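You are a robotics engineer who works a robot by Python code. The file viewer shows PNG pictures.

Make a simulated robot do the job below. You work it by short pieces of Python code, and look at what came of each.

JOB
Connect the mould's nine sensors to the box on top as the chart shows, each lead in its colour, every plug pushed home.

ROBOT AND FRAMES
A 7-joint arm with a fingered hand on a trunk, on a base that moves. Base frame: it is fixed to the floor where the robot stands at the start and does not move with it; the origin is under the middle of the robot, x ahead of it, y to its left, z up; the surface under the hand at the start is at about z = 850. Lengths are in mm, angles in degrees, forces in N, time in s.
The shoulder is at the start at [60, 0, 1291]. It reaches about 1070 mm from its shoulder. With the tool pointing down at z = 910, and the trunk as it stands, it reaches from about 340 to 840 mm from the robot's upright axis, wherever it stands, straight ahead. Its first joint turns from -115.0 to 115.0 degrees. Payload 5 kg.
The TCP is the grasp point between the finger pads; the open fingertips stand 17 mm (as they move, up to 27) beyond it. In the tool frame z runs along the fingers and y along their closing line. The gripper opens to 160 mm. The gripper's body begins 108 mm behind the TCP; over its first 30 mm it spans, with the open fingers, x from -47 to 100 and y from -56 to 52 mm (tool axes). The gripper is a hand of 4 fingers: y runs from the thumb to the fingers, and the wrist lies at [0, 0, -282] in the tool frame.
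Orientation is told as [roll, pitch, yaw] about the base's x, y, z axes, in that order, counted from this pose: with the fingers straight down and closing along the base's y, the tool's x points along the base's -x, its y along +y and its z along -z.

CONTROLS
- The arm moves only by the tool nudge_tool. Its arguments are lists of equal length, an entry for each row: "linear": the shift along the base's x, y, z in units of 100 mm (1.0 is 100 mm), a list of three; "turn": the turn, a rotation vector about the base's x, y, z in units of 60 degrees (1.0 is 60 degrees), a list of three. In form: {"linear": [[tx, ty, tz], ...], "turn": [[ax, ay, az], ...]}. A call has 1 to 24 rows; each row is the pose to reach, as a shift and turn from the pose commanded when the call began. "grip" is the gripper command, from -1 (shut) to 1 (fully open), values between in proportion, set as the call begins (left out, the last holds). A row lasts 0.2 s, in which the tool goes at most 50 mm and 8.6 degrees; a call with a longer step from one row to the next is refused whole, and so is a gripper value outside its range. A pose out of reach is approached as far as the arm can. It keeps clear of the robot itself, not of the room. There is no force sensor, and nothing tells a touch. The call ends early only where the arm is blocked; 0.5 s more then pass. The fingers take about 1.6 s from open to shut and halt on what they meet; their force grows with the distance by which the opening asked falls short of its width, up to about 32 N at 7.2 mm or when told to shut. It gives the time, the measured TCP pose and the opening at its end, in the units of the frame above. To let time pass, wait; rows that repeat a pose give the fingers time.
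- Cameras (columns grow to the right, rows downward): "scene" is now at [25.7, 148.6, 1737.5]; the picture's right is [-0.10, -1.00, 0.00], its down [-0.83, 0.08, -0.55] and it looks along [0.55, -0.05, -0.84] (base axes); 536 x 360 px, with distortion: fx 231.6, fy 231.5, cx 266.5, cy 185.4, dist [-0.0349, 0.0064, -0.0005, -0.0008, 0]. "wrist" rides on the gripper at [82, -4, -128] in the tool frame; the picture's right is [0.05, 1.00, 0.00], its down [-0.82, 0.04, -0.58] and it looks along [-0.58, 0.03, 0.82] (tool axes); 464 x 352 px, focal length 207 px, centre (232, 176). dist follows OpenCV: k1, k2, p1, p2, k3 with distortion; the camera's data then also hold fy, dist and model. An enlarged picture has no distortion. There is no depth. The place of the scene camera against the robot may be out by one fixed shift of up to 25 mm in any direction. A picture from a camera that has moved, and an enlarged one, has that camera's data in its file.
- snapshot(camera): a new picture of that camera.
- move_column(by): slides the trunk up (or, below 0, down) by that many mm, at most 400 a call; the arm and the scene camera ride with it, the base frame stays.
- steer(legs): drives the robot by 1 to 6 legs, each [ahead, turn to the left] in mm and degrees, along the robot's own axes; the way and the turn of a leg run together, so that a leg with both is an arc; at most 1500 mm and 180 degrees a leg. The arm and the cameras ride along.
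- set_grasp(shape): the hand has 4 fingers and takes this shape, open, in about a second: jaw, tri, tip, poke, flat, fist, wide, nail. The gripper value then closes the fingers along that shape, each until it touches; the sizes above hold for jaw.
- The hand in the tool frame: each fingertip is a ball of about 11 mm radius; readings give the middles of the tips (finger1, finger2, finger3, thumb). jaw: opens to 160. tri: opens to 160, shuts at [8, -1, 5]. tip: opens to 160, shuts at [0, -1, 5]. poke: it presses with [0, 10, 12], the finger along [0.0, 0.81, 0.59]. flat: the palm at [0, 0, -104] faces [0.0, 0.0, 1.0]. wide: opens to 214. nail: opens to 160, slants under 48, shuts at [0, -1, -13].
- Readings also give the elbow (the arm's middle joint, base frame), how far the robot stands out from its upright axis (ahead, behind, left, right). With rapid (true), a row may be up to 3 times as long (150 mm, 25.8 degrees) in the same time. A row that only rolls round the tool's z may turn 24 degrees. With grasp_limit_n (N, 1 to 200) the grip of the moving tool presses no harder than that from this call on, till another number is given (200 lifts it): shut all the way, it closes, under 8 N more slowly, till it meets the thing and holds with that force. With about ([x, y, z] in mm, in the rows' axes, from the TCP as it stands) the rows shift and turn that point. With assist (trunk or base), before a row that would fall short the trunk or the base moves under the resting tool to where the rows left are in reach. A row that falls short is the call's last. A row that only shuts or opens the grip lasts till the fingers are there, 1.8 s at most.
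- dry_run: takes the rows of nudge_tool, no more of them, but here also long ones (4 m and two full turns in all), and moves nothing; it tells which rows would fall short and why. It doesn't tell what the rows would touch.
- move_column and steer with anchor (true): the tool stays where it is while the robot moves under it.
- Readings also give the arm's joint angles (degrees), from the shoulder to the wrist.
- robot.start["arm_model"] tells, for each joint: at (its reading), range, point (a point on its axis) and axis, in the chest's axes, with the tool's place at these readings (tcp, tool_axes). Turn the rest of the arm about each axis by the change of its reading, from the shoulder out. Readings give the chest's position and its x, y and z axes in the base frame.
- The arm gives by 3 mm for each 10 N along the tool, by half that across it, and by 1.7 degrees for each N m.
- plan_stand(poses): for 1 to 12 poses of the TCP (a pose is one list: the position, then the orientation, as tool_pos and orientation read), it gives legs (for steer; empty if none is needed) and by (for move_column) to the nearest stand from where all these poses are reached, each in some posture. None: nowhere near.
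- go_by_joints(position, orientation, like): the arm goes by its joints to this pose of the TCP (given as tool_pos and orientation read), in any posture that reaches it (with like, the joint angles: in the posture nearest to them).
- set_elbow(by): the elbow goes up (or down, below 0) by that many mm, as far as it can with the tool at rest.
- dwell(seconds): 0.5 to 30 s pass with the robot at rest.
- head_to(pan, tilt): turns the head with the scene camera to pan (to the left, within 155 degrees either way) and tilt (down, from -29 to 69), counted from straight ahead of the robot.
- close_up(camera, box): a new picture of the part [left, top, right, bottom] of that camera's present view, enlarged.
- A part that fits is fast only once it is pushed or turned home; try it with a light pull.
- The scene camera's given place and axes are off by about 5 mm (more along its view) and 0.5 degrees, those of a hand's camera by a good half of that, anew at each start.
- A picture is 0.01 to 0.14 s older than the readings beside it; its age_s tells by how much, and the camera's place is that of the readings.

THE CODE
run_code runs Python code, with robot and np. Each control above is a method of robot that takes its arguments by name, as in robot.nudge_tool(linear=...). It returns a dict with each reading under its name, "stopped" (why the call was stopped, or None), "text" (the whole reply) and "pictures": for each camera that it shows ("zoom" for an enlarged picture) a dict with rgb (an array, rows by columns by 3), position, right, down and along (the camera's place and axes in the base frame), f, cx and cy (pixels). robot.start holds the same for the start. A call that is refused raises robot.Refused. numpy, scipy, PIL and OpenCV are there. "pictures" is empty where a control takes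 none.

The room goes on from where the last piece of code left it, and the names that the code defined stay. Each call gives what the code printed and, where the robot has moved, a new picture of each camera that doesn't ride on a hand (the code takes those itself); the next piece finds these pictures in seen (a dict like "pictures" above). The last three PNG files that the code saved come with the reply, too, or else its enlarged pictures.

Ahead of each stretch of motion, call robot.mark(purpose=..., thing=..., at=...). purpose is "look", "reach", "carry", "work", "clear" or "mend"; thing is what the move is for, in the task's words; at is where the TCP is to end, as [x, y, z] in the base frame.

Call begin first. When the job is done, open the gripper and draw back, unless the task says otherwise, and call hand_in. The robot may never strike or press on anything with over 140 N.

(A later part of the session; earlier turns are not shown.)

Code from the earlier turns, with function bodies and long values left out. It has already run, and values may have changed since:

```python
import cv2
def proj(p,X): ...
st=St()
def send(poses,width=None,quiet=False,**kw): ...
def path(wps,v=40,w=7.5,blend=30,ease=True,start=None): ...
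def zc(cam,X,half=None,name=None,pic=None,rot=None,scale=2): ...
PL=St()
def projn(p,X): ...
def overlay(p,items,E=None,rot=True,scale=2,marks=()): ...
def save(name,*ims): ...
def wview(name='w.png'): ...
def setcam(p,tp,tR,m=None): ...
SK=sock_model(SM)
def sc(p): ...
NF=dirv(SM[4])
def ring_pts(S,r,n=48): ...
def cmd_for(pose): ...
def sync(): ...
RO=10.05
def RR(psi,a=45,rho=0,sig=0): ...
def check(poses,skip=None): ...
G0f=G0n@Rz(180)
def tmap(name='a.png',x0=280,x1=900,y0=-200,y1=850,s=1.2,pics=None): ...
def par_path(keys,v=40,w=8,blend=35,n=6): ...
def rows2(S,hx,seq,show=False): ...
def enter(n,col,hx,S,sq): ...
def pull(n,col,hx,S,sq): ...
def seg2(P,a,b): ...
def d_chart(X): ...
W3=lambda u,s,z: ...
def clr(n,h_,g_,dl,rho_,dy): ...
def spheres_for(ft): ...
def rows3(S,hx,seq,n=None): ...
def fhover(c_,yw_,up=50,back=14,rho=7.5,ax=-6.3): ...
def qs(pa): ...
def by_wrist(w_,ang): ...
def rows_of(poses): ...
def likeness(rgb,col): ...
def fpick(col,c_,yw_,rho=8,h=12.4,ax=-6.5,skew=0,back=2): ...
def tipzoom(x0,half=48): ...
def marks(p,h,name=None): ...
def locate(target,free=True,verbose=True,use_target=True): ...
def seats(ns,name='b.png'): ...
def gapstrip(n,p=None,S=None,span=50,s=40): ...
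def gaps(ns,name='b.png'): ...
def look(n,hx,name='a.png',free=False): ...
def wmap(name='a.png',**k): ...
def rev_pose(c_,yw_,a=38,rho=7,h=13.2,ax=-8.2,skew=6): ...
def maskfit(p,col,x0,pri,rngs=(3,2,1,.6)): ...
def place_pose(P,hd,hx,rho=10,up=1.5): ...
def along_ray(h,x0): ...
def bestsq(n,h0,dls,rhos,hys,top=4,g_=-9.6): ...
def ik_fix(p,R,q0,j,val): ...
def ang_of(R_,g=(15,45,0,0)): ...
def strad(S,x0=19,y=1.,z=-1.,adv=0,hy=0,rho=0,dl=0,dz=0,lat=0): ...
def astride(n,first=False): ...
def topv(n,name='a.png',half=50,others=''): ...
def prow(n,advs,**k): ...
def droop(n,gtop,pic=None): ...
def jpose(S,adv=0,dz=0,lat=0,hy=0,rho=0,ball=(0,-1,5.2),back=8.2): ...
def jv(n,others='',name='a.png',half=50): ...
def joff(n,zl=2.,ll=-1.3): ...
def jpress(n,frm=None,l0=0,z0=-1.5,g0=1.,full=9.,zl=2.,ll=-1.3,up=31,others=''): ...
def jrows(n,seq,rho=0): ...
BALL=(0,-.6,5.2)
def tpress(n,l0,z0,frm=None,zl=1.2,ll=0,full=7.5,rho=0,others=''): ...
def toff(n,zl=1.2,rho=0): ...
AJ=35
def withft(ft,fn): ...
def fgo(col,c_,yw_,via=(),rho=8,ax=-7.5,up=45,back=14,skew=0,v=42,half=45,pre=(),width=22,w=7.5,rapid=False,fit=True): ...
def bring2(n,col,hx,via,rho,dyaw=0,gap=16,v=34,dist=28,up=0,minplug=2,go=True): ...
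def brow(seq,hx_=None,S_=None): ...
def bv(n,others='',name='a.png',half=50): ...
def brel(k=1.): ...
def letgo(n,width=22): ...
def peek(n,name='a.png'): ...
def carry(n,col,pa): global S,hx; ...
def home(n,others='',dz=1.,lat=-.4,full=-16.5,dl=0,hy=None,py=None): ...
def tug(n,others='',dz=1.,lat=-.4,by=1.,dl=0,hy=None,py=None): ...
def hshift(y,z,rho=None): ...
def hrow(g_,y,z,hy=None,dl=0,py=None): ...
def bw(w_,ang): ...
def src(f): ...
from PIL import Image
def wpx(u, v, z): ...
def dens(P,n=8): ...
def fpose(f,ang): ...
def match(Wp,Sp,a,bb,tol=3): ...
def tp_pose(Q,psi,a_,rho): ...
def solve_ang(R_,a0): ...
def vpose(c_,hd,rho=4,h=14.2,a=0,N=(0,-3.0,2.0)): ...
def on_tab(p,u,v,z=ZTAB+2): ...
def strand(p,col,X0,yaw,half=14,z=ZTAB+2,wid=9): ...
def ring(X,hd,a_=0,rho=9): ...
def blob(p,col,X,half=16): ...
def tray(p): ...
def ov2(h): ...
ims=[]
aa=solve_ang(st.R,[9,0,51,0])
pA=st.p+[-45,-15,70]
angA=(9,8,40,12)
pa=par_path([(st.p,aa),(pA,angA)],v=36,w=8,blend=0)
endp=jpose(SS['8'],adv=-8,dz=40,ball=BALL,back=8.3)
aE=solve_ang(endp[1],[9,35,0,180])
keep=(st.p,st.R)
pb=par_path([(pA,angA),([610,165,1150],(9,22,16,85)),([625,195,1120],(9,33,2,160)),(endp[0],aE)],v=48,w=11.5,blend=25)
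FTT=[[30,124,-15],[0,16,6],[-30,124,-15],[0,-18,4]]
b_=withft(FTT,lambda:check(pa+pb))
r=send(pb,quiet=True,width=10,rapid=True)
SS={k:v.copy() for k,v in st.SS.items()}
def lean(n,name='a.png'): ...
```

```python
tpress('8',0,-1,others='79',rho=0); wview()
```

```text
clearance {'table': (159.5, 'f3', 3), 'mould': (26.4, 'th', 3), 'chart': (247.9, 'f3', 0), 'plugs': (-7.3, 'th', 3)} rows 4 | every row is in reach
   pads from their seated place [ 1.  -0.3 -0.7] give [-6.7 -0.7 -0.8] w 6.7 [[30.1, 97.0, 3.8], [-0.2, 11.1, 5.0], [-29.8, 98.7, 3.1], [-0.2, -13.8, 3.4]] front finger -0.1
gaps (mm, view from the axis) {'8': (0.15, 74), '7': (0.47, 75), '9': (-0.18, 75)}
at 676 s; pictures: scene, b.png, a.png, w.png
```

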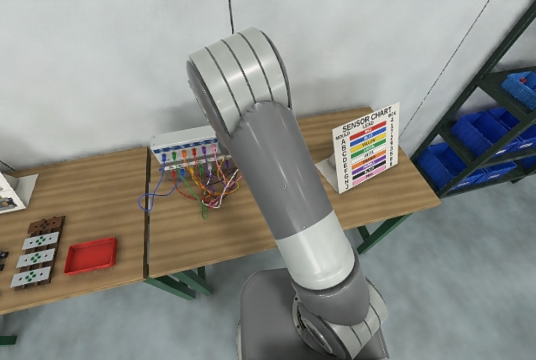

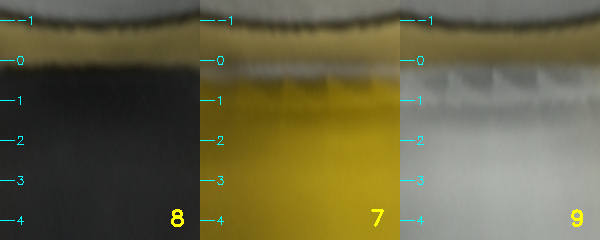

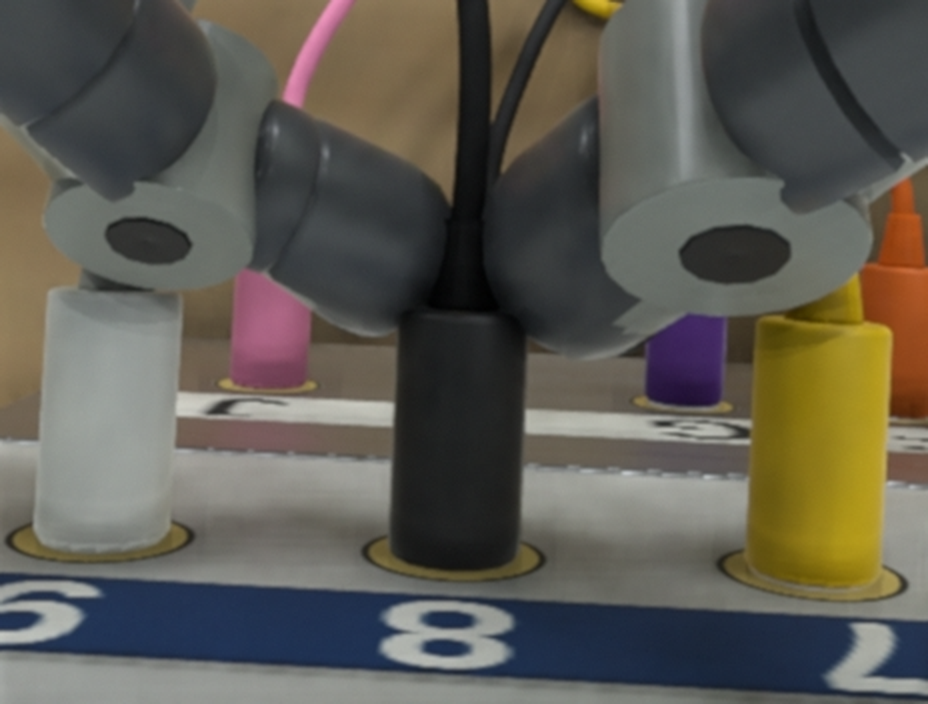

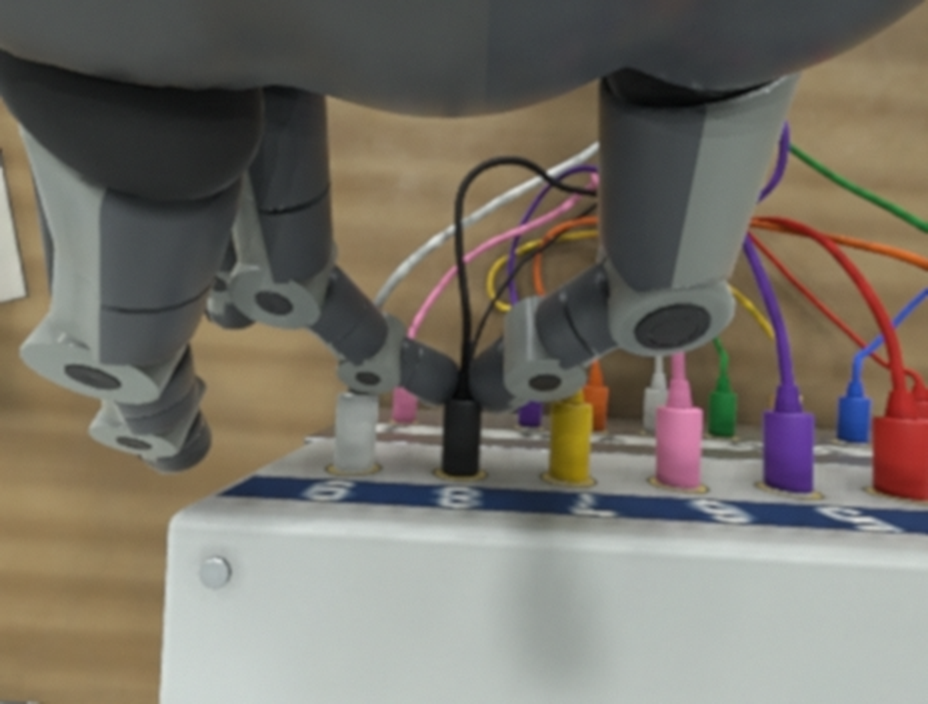

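```python
toff('8'); p0=cmd_for(jpose(SS['8'],adv=-22,dz=50,lat=4,ball=BALL,back=8.3)); r=send(path([p0],v=22,ease=False),quiet=True); sync(); locate('8',verbose=False); gaps('56789',name='a.png'); gaps('EFGHJ',name='b.png'); wview()
```

```text
gaps (mm, view from the axis) {'5': (0.72, 74), '6': (0.45, 73), '7': (0.55, 72), '8': (0.25, 72), '9': (-0.23, 72)}
gaps (mm, view from the axis) {'E': (0.35, 79), 'F': (0.82, 78), 'G': (0.8, 78), 'H': (1.57, 78), 'J': (0.25, 78)}
at 678 s; pictures: scene, a.png, b.png, w.png
```

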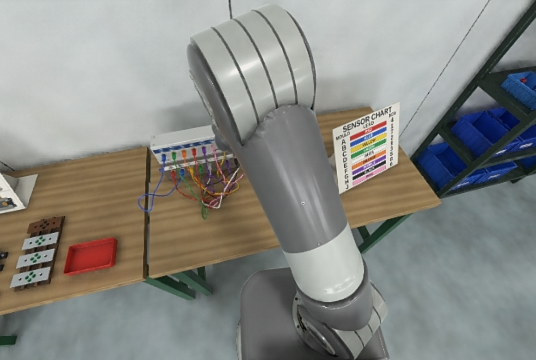

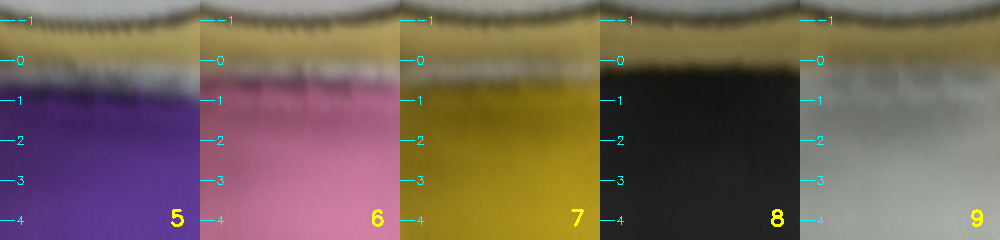

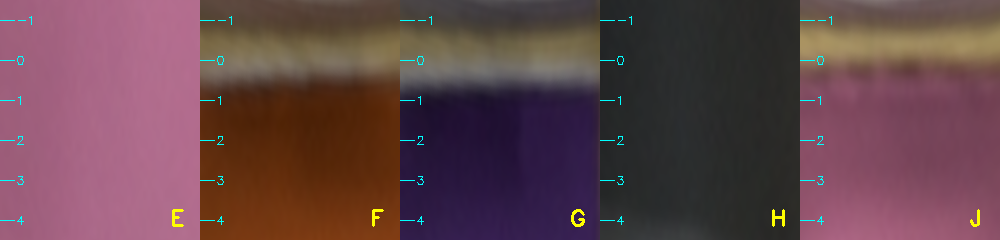

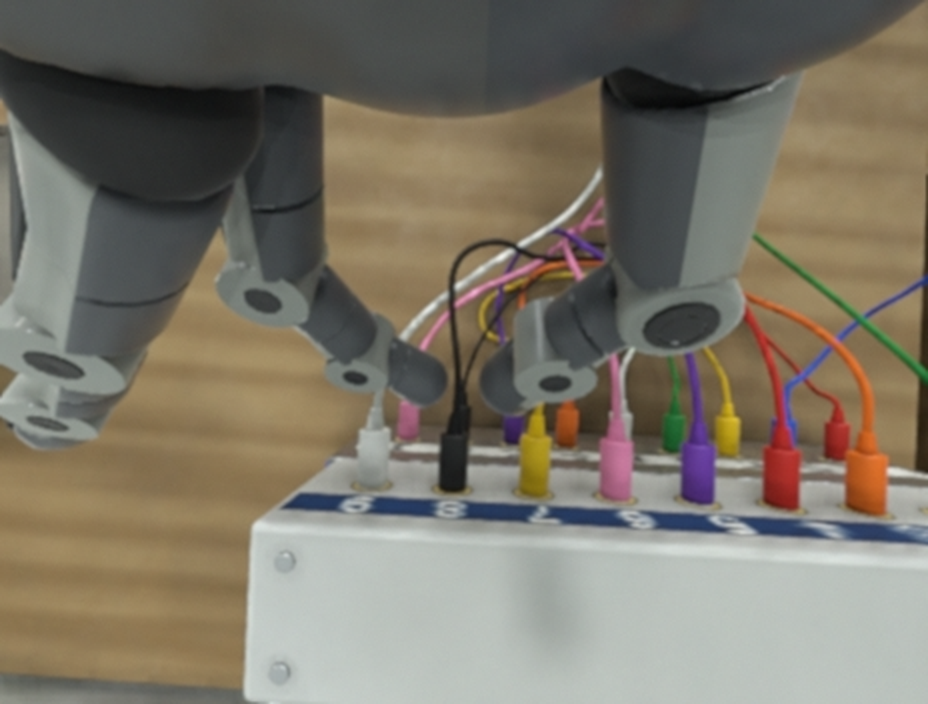

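```python
p1_=cmd_for(jpose(SS['6'],adv=-78,dz=62,lat=10,ball=BALL,back=8.3)); pa=path([p1_],v=36); b_=check(pa); assert b_['ok']
robot.mark(purpose='look',thing='plugs of both rows, to measure that they are home',at=list(map(float,p1_[0])))
r=send(pa,quiet=True); sync(); locate('5',verbose=False); gaps('23456789',name='a.png'); gaps('BCDEFGHJ',name='b.png'); wview()
```

```text
clearance {'table': (211.8, 'f3', 0), 'mould': (51.9, 'th', 0), 'chart': (252.8, 'f3', 0), 'plugs': (41.4, 'f2', 0)} rows 4 | every row is in reach
gaps (mm, view from the axis) {'2': (0.25, 64), '3': (0.3, 63), '4': (0.57, 61), '5': (0.97, 60), '6': (0.57, 60), '7': (0.6, 61), '8': (0.32, 62), '9': (-0.2, 64)}
gaps (mm, view from the axis) {'B': (1.02, 71), 'C': (0.52, 70), 'D': (0.87, 70), 'E': (0.35, 69), 'F': (0.87, 69), 'G': (0.92, 69), 'H': (0.77, 70), 'J': (0.35, 71)}
at 680 s; pictures: scene, a.png, b.png, w.png
```

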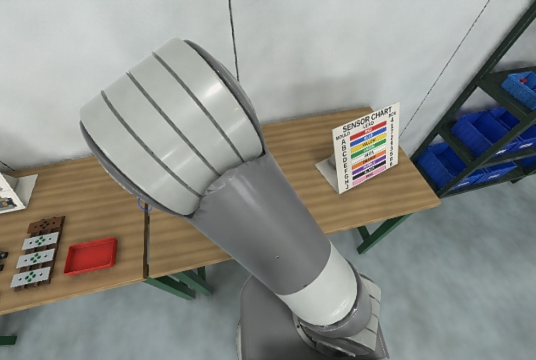

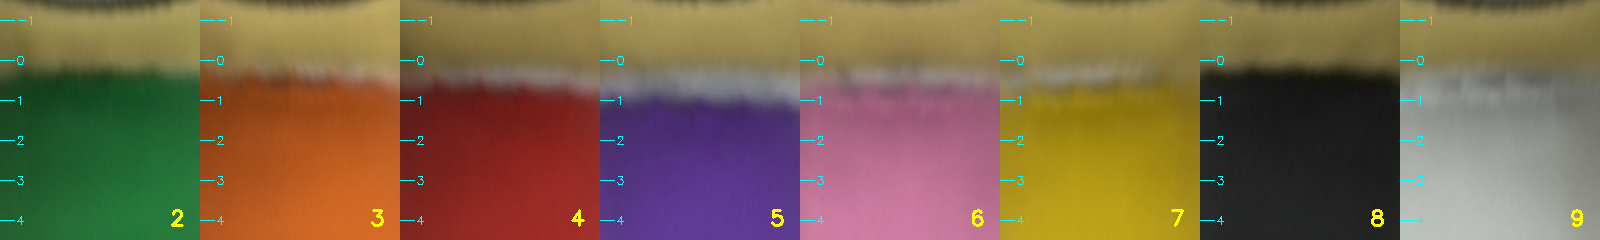

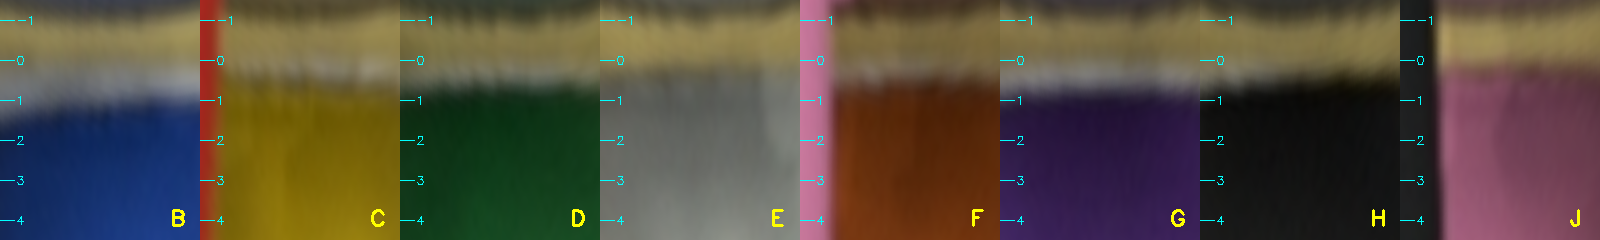

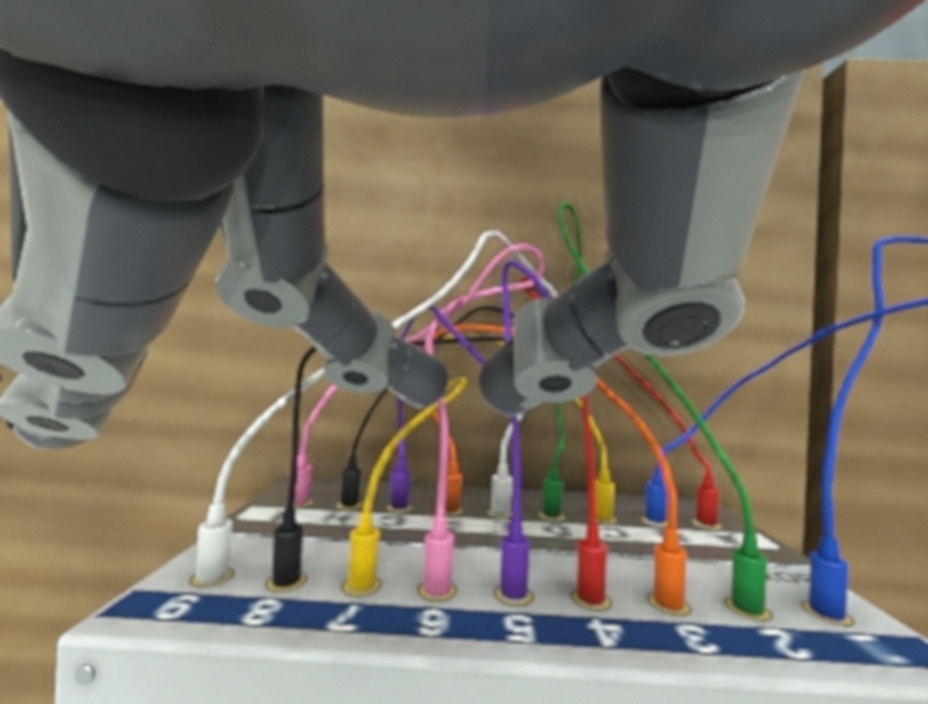

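```python
gaps('1AB5',name='a.png')
def tile(ns,name,half=39):
    ims=[]
    for n in ns:
        p=setcam(zc('wrist',st.SS[n]-NF*14,half=half),st.tp,st.tR); u,v=projn(p,st.SS[n]-NF*14)[0]; s=p['f']/((st.SS[n]-p['position'])@p['along'])
        M=np.array([[-1,0,0],[0,-1,0.]])*(11/s); M[:,2]=np.array([150,250])-M[:,:2]@[u,v]; ims.append(cv2.warpAffine(p['rgb'],M,(300,500),flags=cv2.INTER_CUBIC))
    Image.fromarray(np.hstack(ims)).save(name)
tile('ABCDG','b.png'); tile('1458','c.png')
```

```text
gaps (mm, view from the axis) {'1': (0.37, 66), 'A': (0.75, 72), 'B': (1.02, 71), '5': (0.97, 60)}
at 680 s; pictures: a.png, b.png, c.png
```

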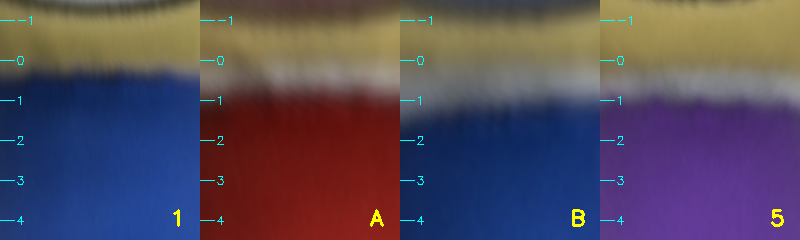

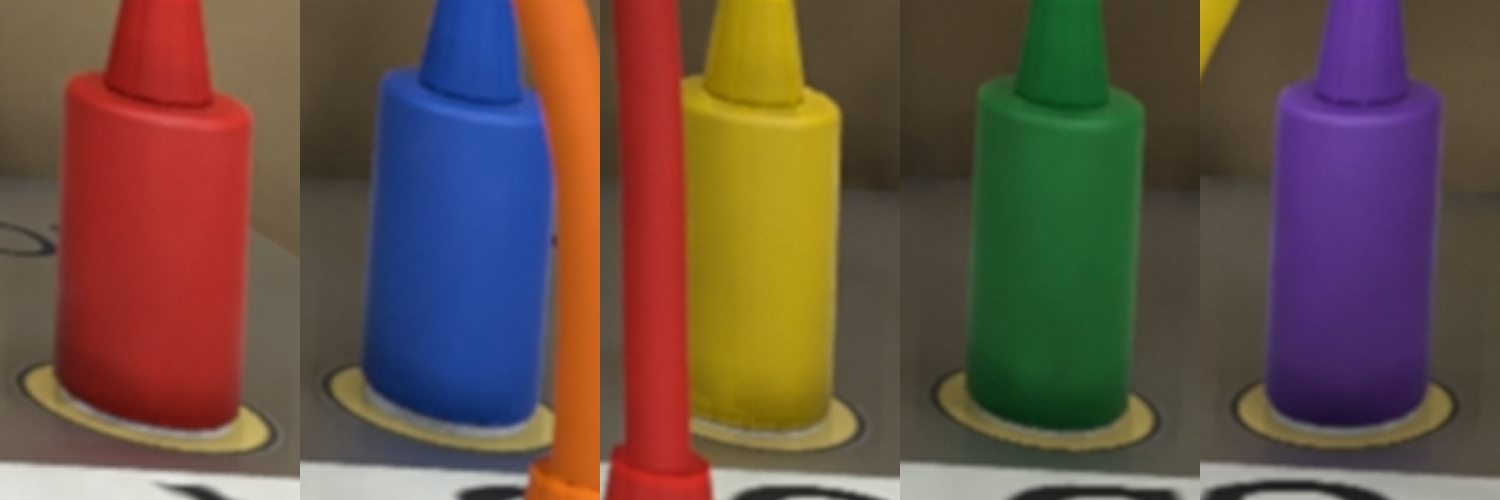

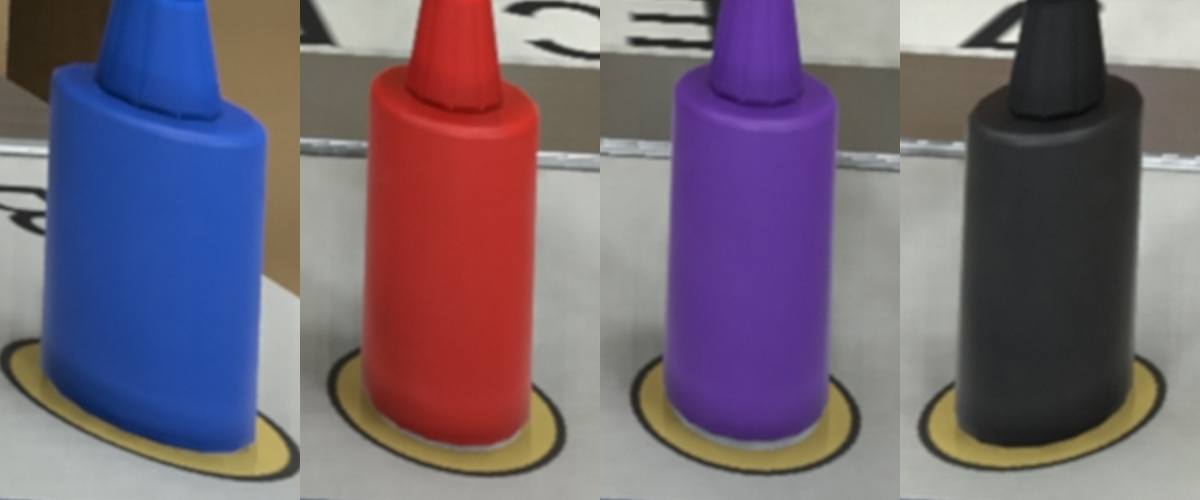

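```python
endp=(np.array([500,-10,1190.]),RR(-5,15,0,180))
pa=path([(st.p+[-35,-25,75],RR(6,28,0,180)),endp],v=40,w=7.5,blend=40); b_=withft([[30,124,-15],[0,91,6],[-30,124,-15],[0,-93,4]],lambda:check(pa)); print(qs(pa).round(0)[::3]); assert b_['ok'] and b_['chart'][0]>40
robot.mark(purpose='clear',thing='mould and box',at=list(map(float,endp[0])))
r=send(pa,quiet=True,width=160); print(r['width'],r['tool_pos'],r['elbow'])
zc('scene',[620,340,950],half=72,name='a.png'); zc('scene',[720,-300,980],half=60,name='b.png'); tmap('c.png',230,860,-320,900,.9)
```

```text
clearance {'table': (231.4, 'f2', 0), 'mould': (105.4, 'f1', 0), 'chart': (174.2, 'f1', 9), 'plugs': (93.3, 'f2', 0)} rows 10 | every row is in reach
[[-64.  26. -35. 121.  -9.   8. 124.]
 [-62.  11. -36. 124. -15.  27. 113.]
 [-53.   3. -40. 129. -14.  35. 100.]
 [-46.  -1. -47. 129. -14.  43.  86.]]
158.5 [499.3, -10.0, 1190.9] [93.0, -5.5, 1673.1]
at 682 s; pictures: scene, a.png, b.png, c.png
```

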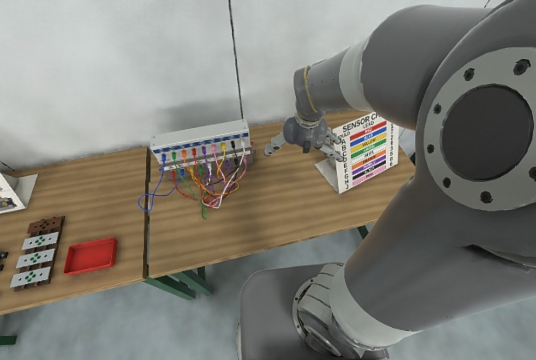

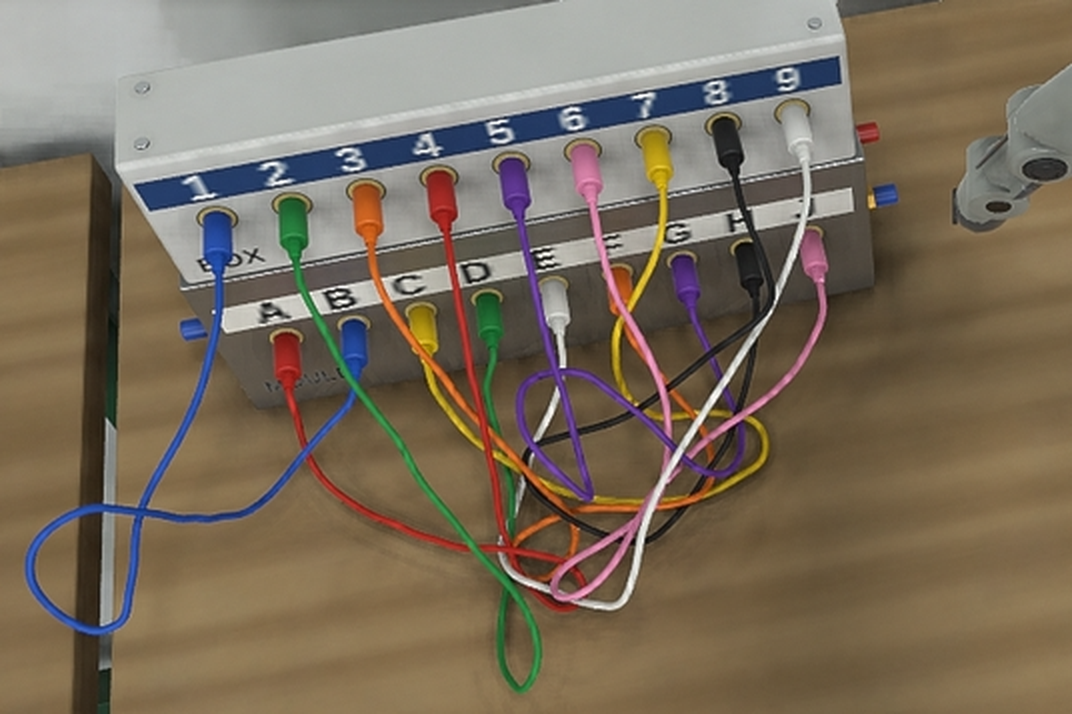

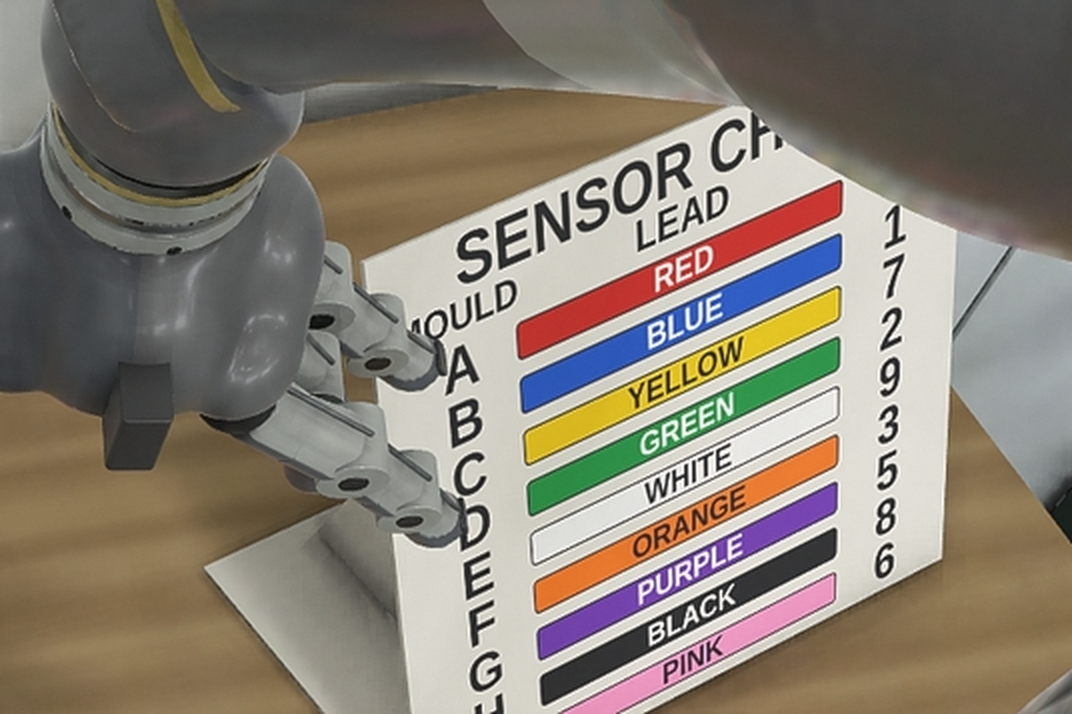

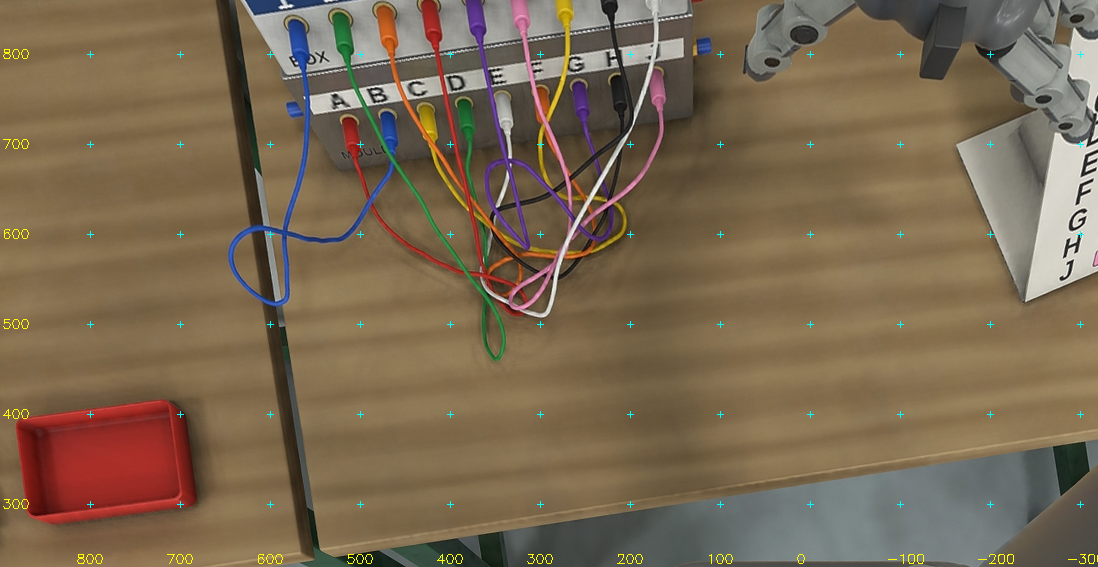

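```python
def mosaic():
    ims=[]; p0=robot.snapshot(camera='scene')['pictures']['scene']
    for n in '123456789ABCDEFGHJ':
        z=zc('scene',SK[n]-NF*10,half=22,pic=p0); u,v=proj(sc(z),SK[n]-NF*10); u,v=int(u),int(v)
        ims.append(cv2.resize(z['rgb'][v-50:v+60,u-38:u+38],None,fx=1.6,fy=1.6,interpolation=cv2.INTER_CUBIC))
    return np.vstack([np.hstack(ims[i:i+9]) for i in (0,9)])
m0=mosaic(); st.last=robot.dwell(seconds=8); m1=mosaic(); Image.fromarray(np.vstack([m0,m1])).save('a.png')
now=robot.snapshot(camera='scene')['pictures']['scene']
Image.fromarray(np.hstack([robot.start['pictures']['scene']['rgb'],now['rgb']])).resize((1608,540),Image.LANCZOS).save('b.png'); print(tray(now))
```

```text
((341.61767578125, 770.7735595703125), (122.22271728515625, 186.02484130859375), 7.498897075653076)
at 690 s; pictures: scene, a.png, b.png
```

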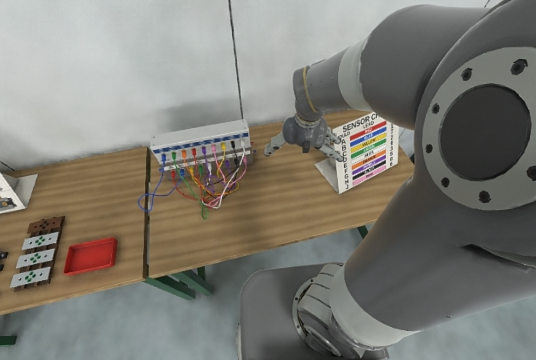

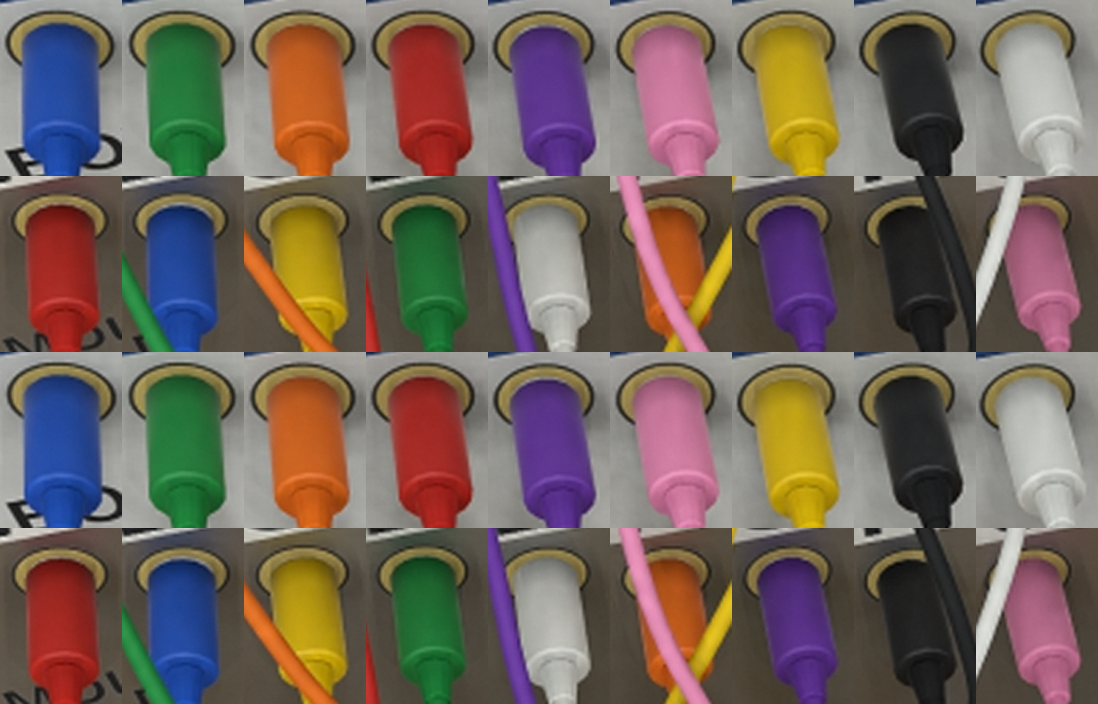

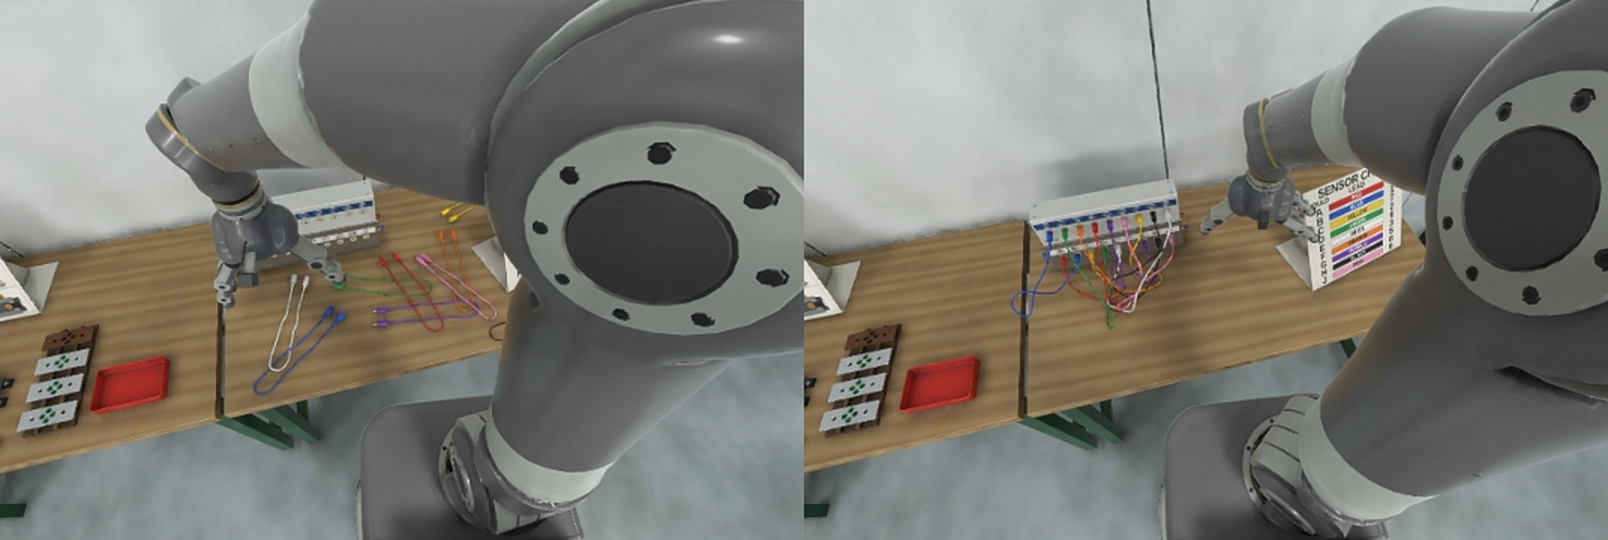

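Request:
hand_in()

```text
Handed in.
```

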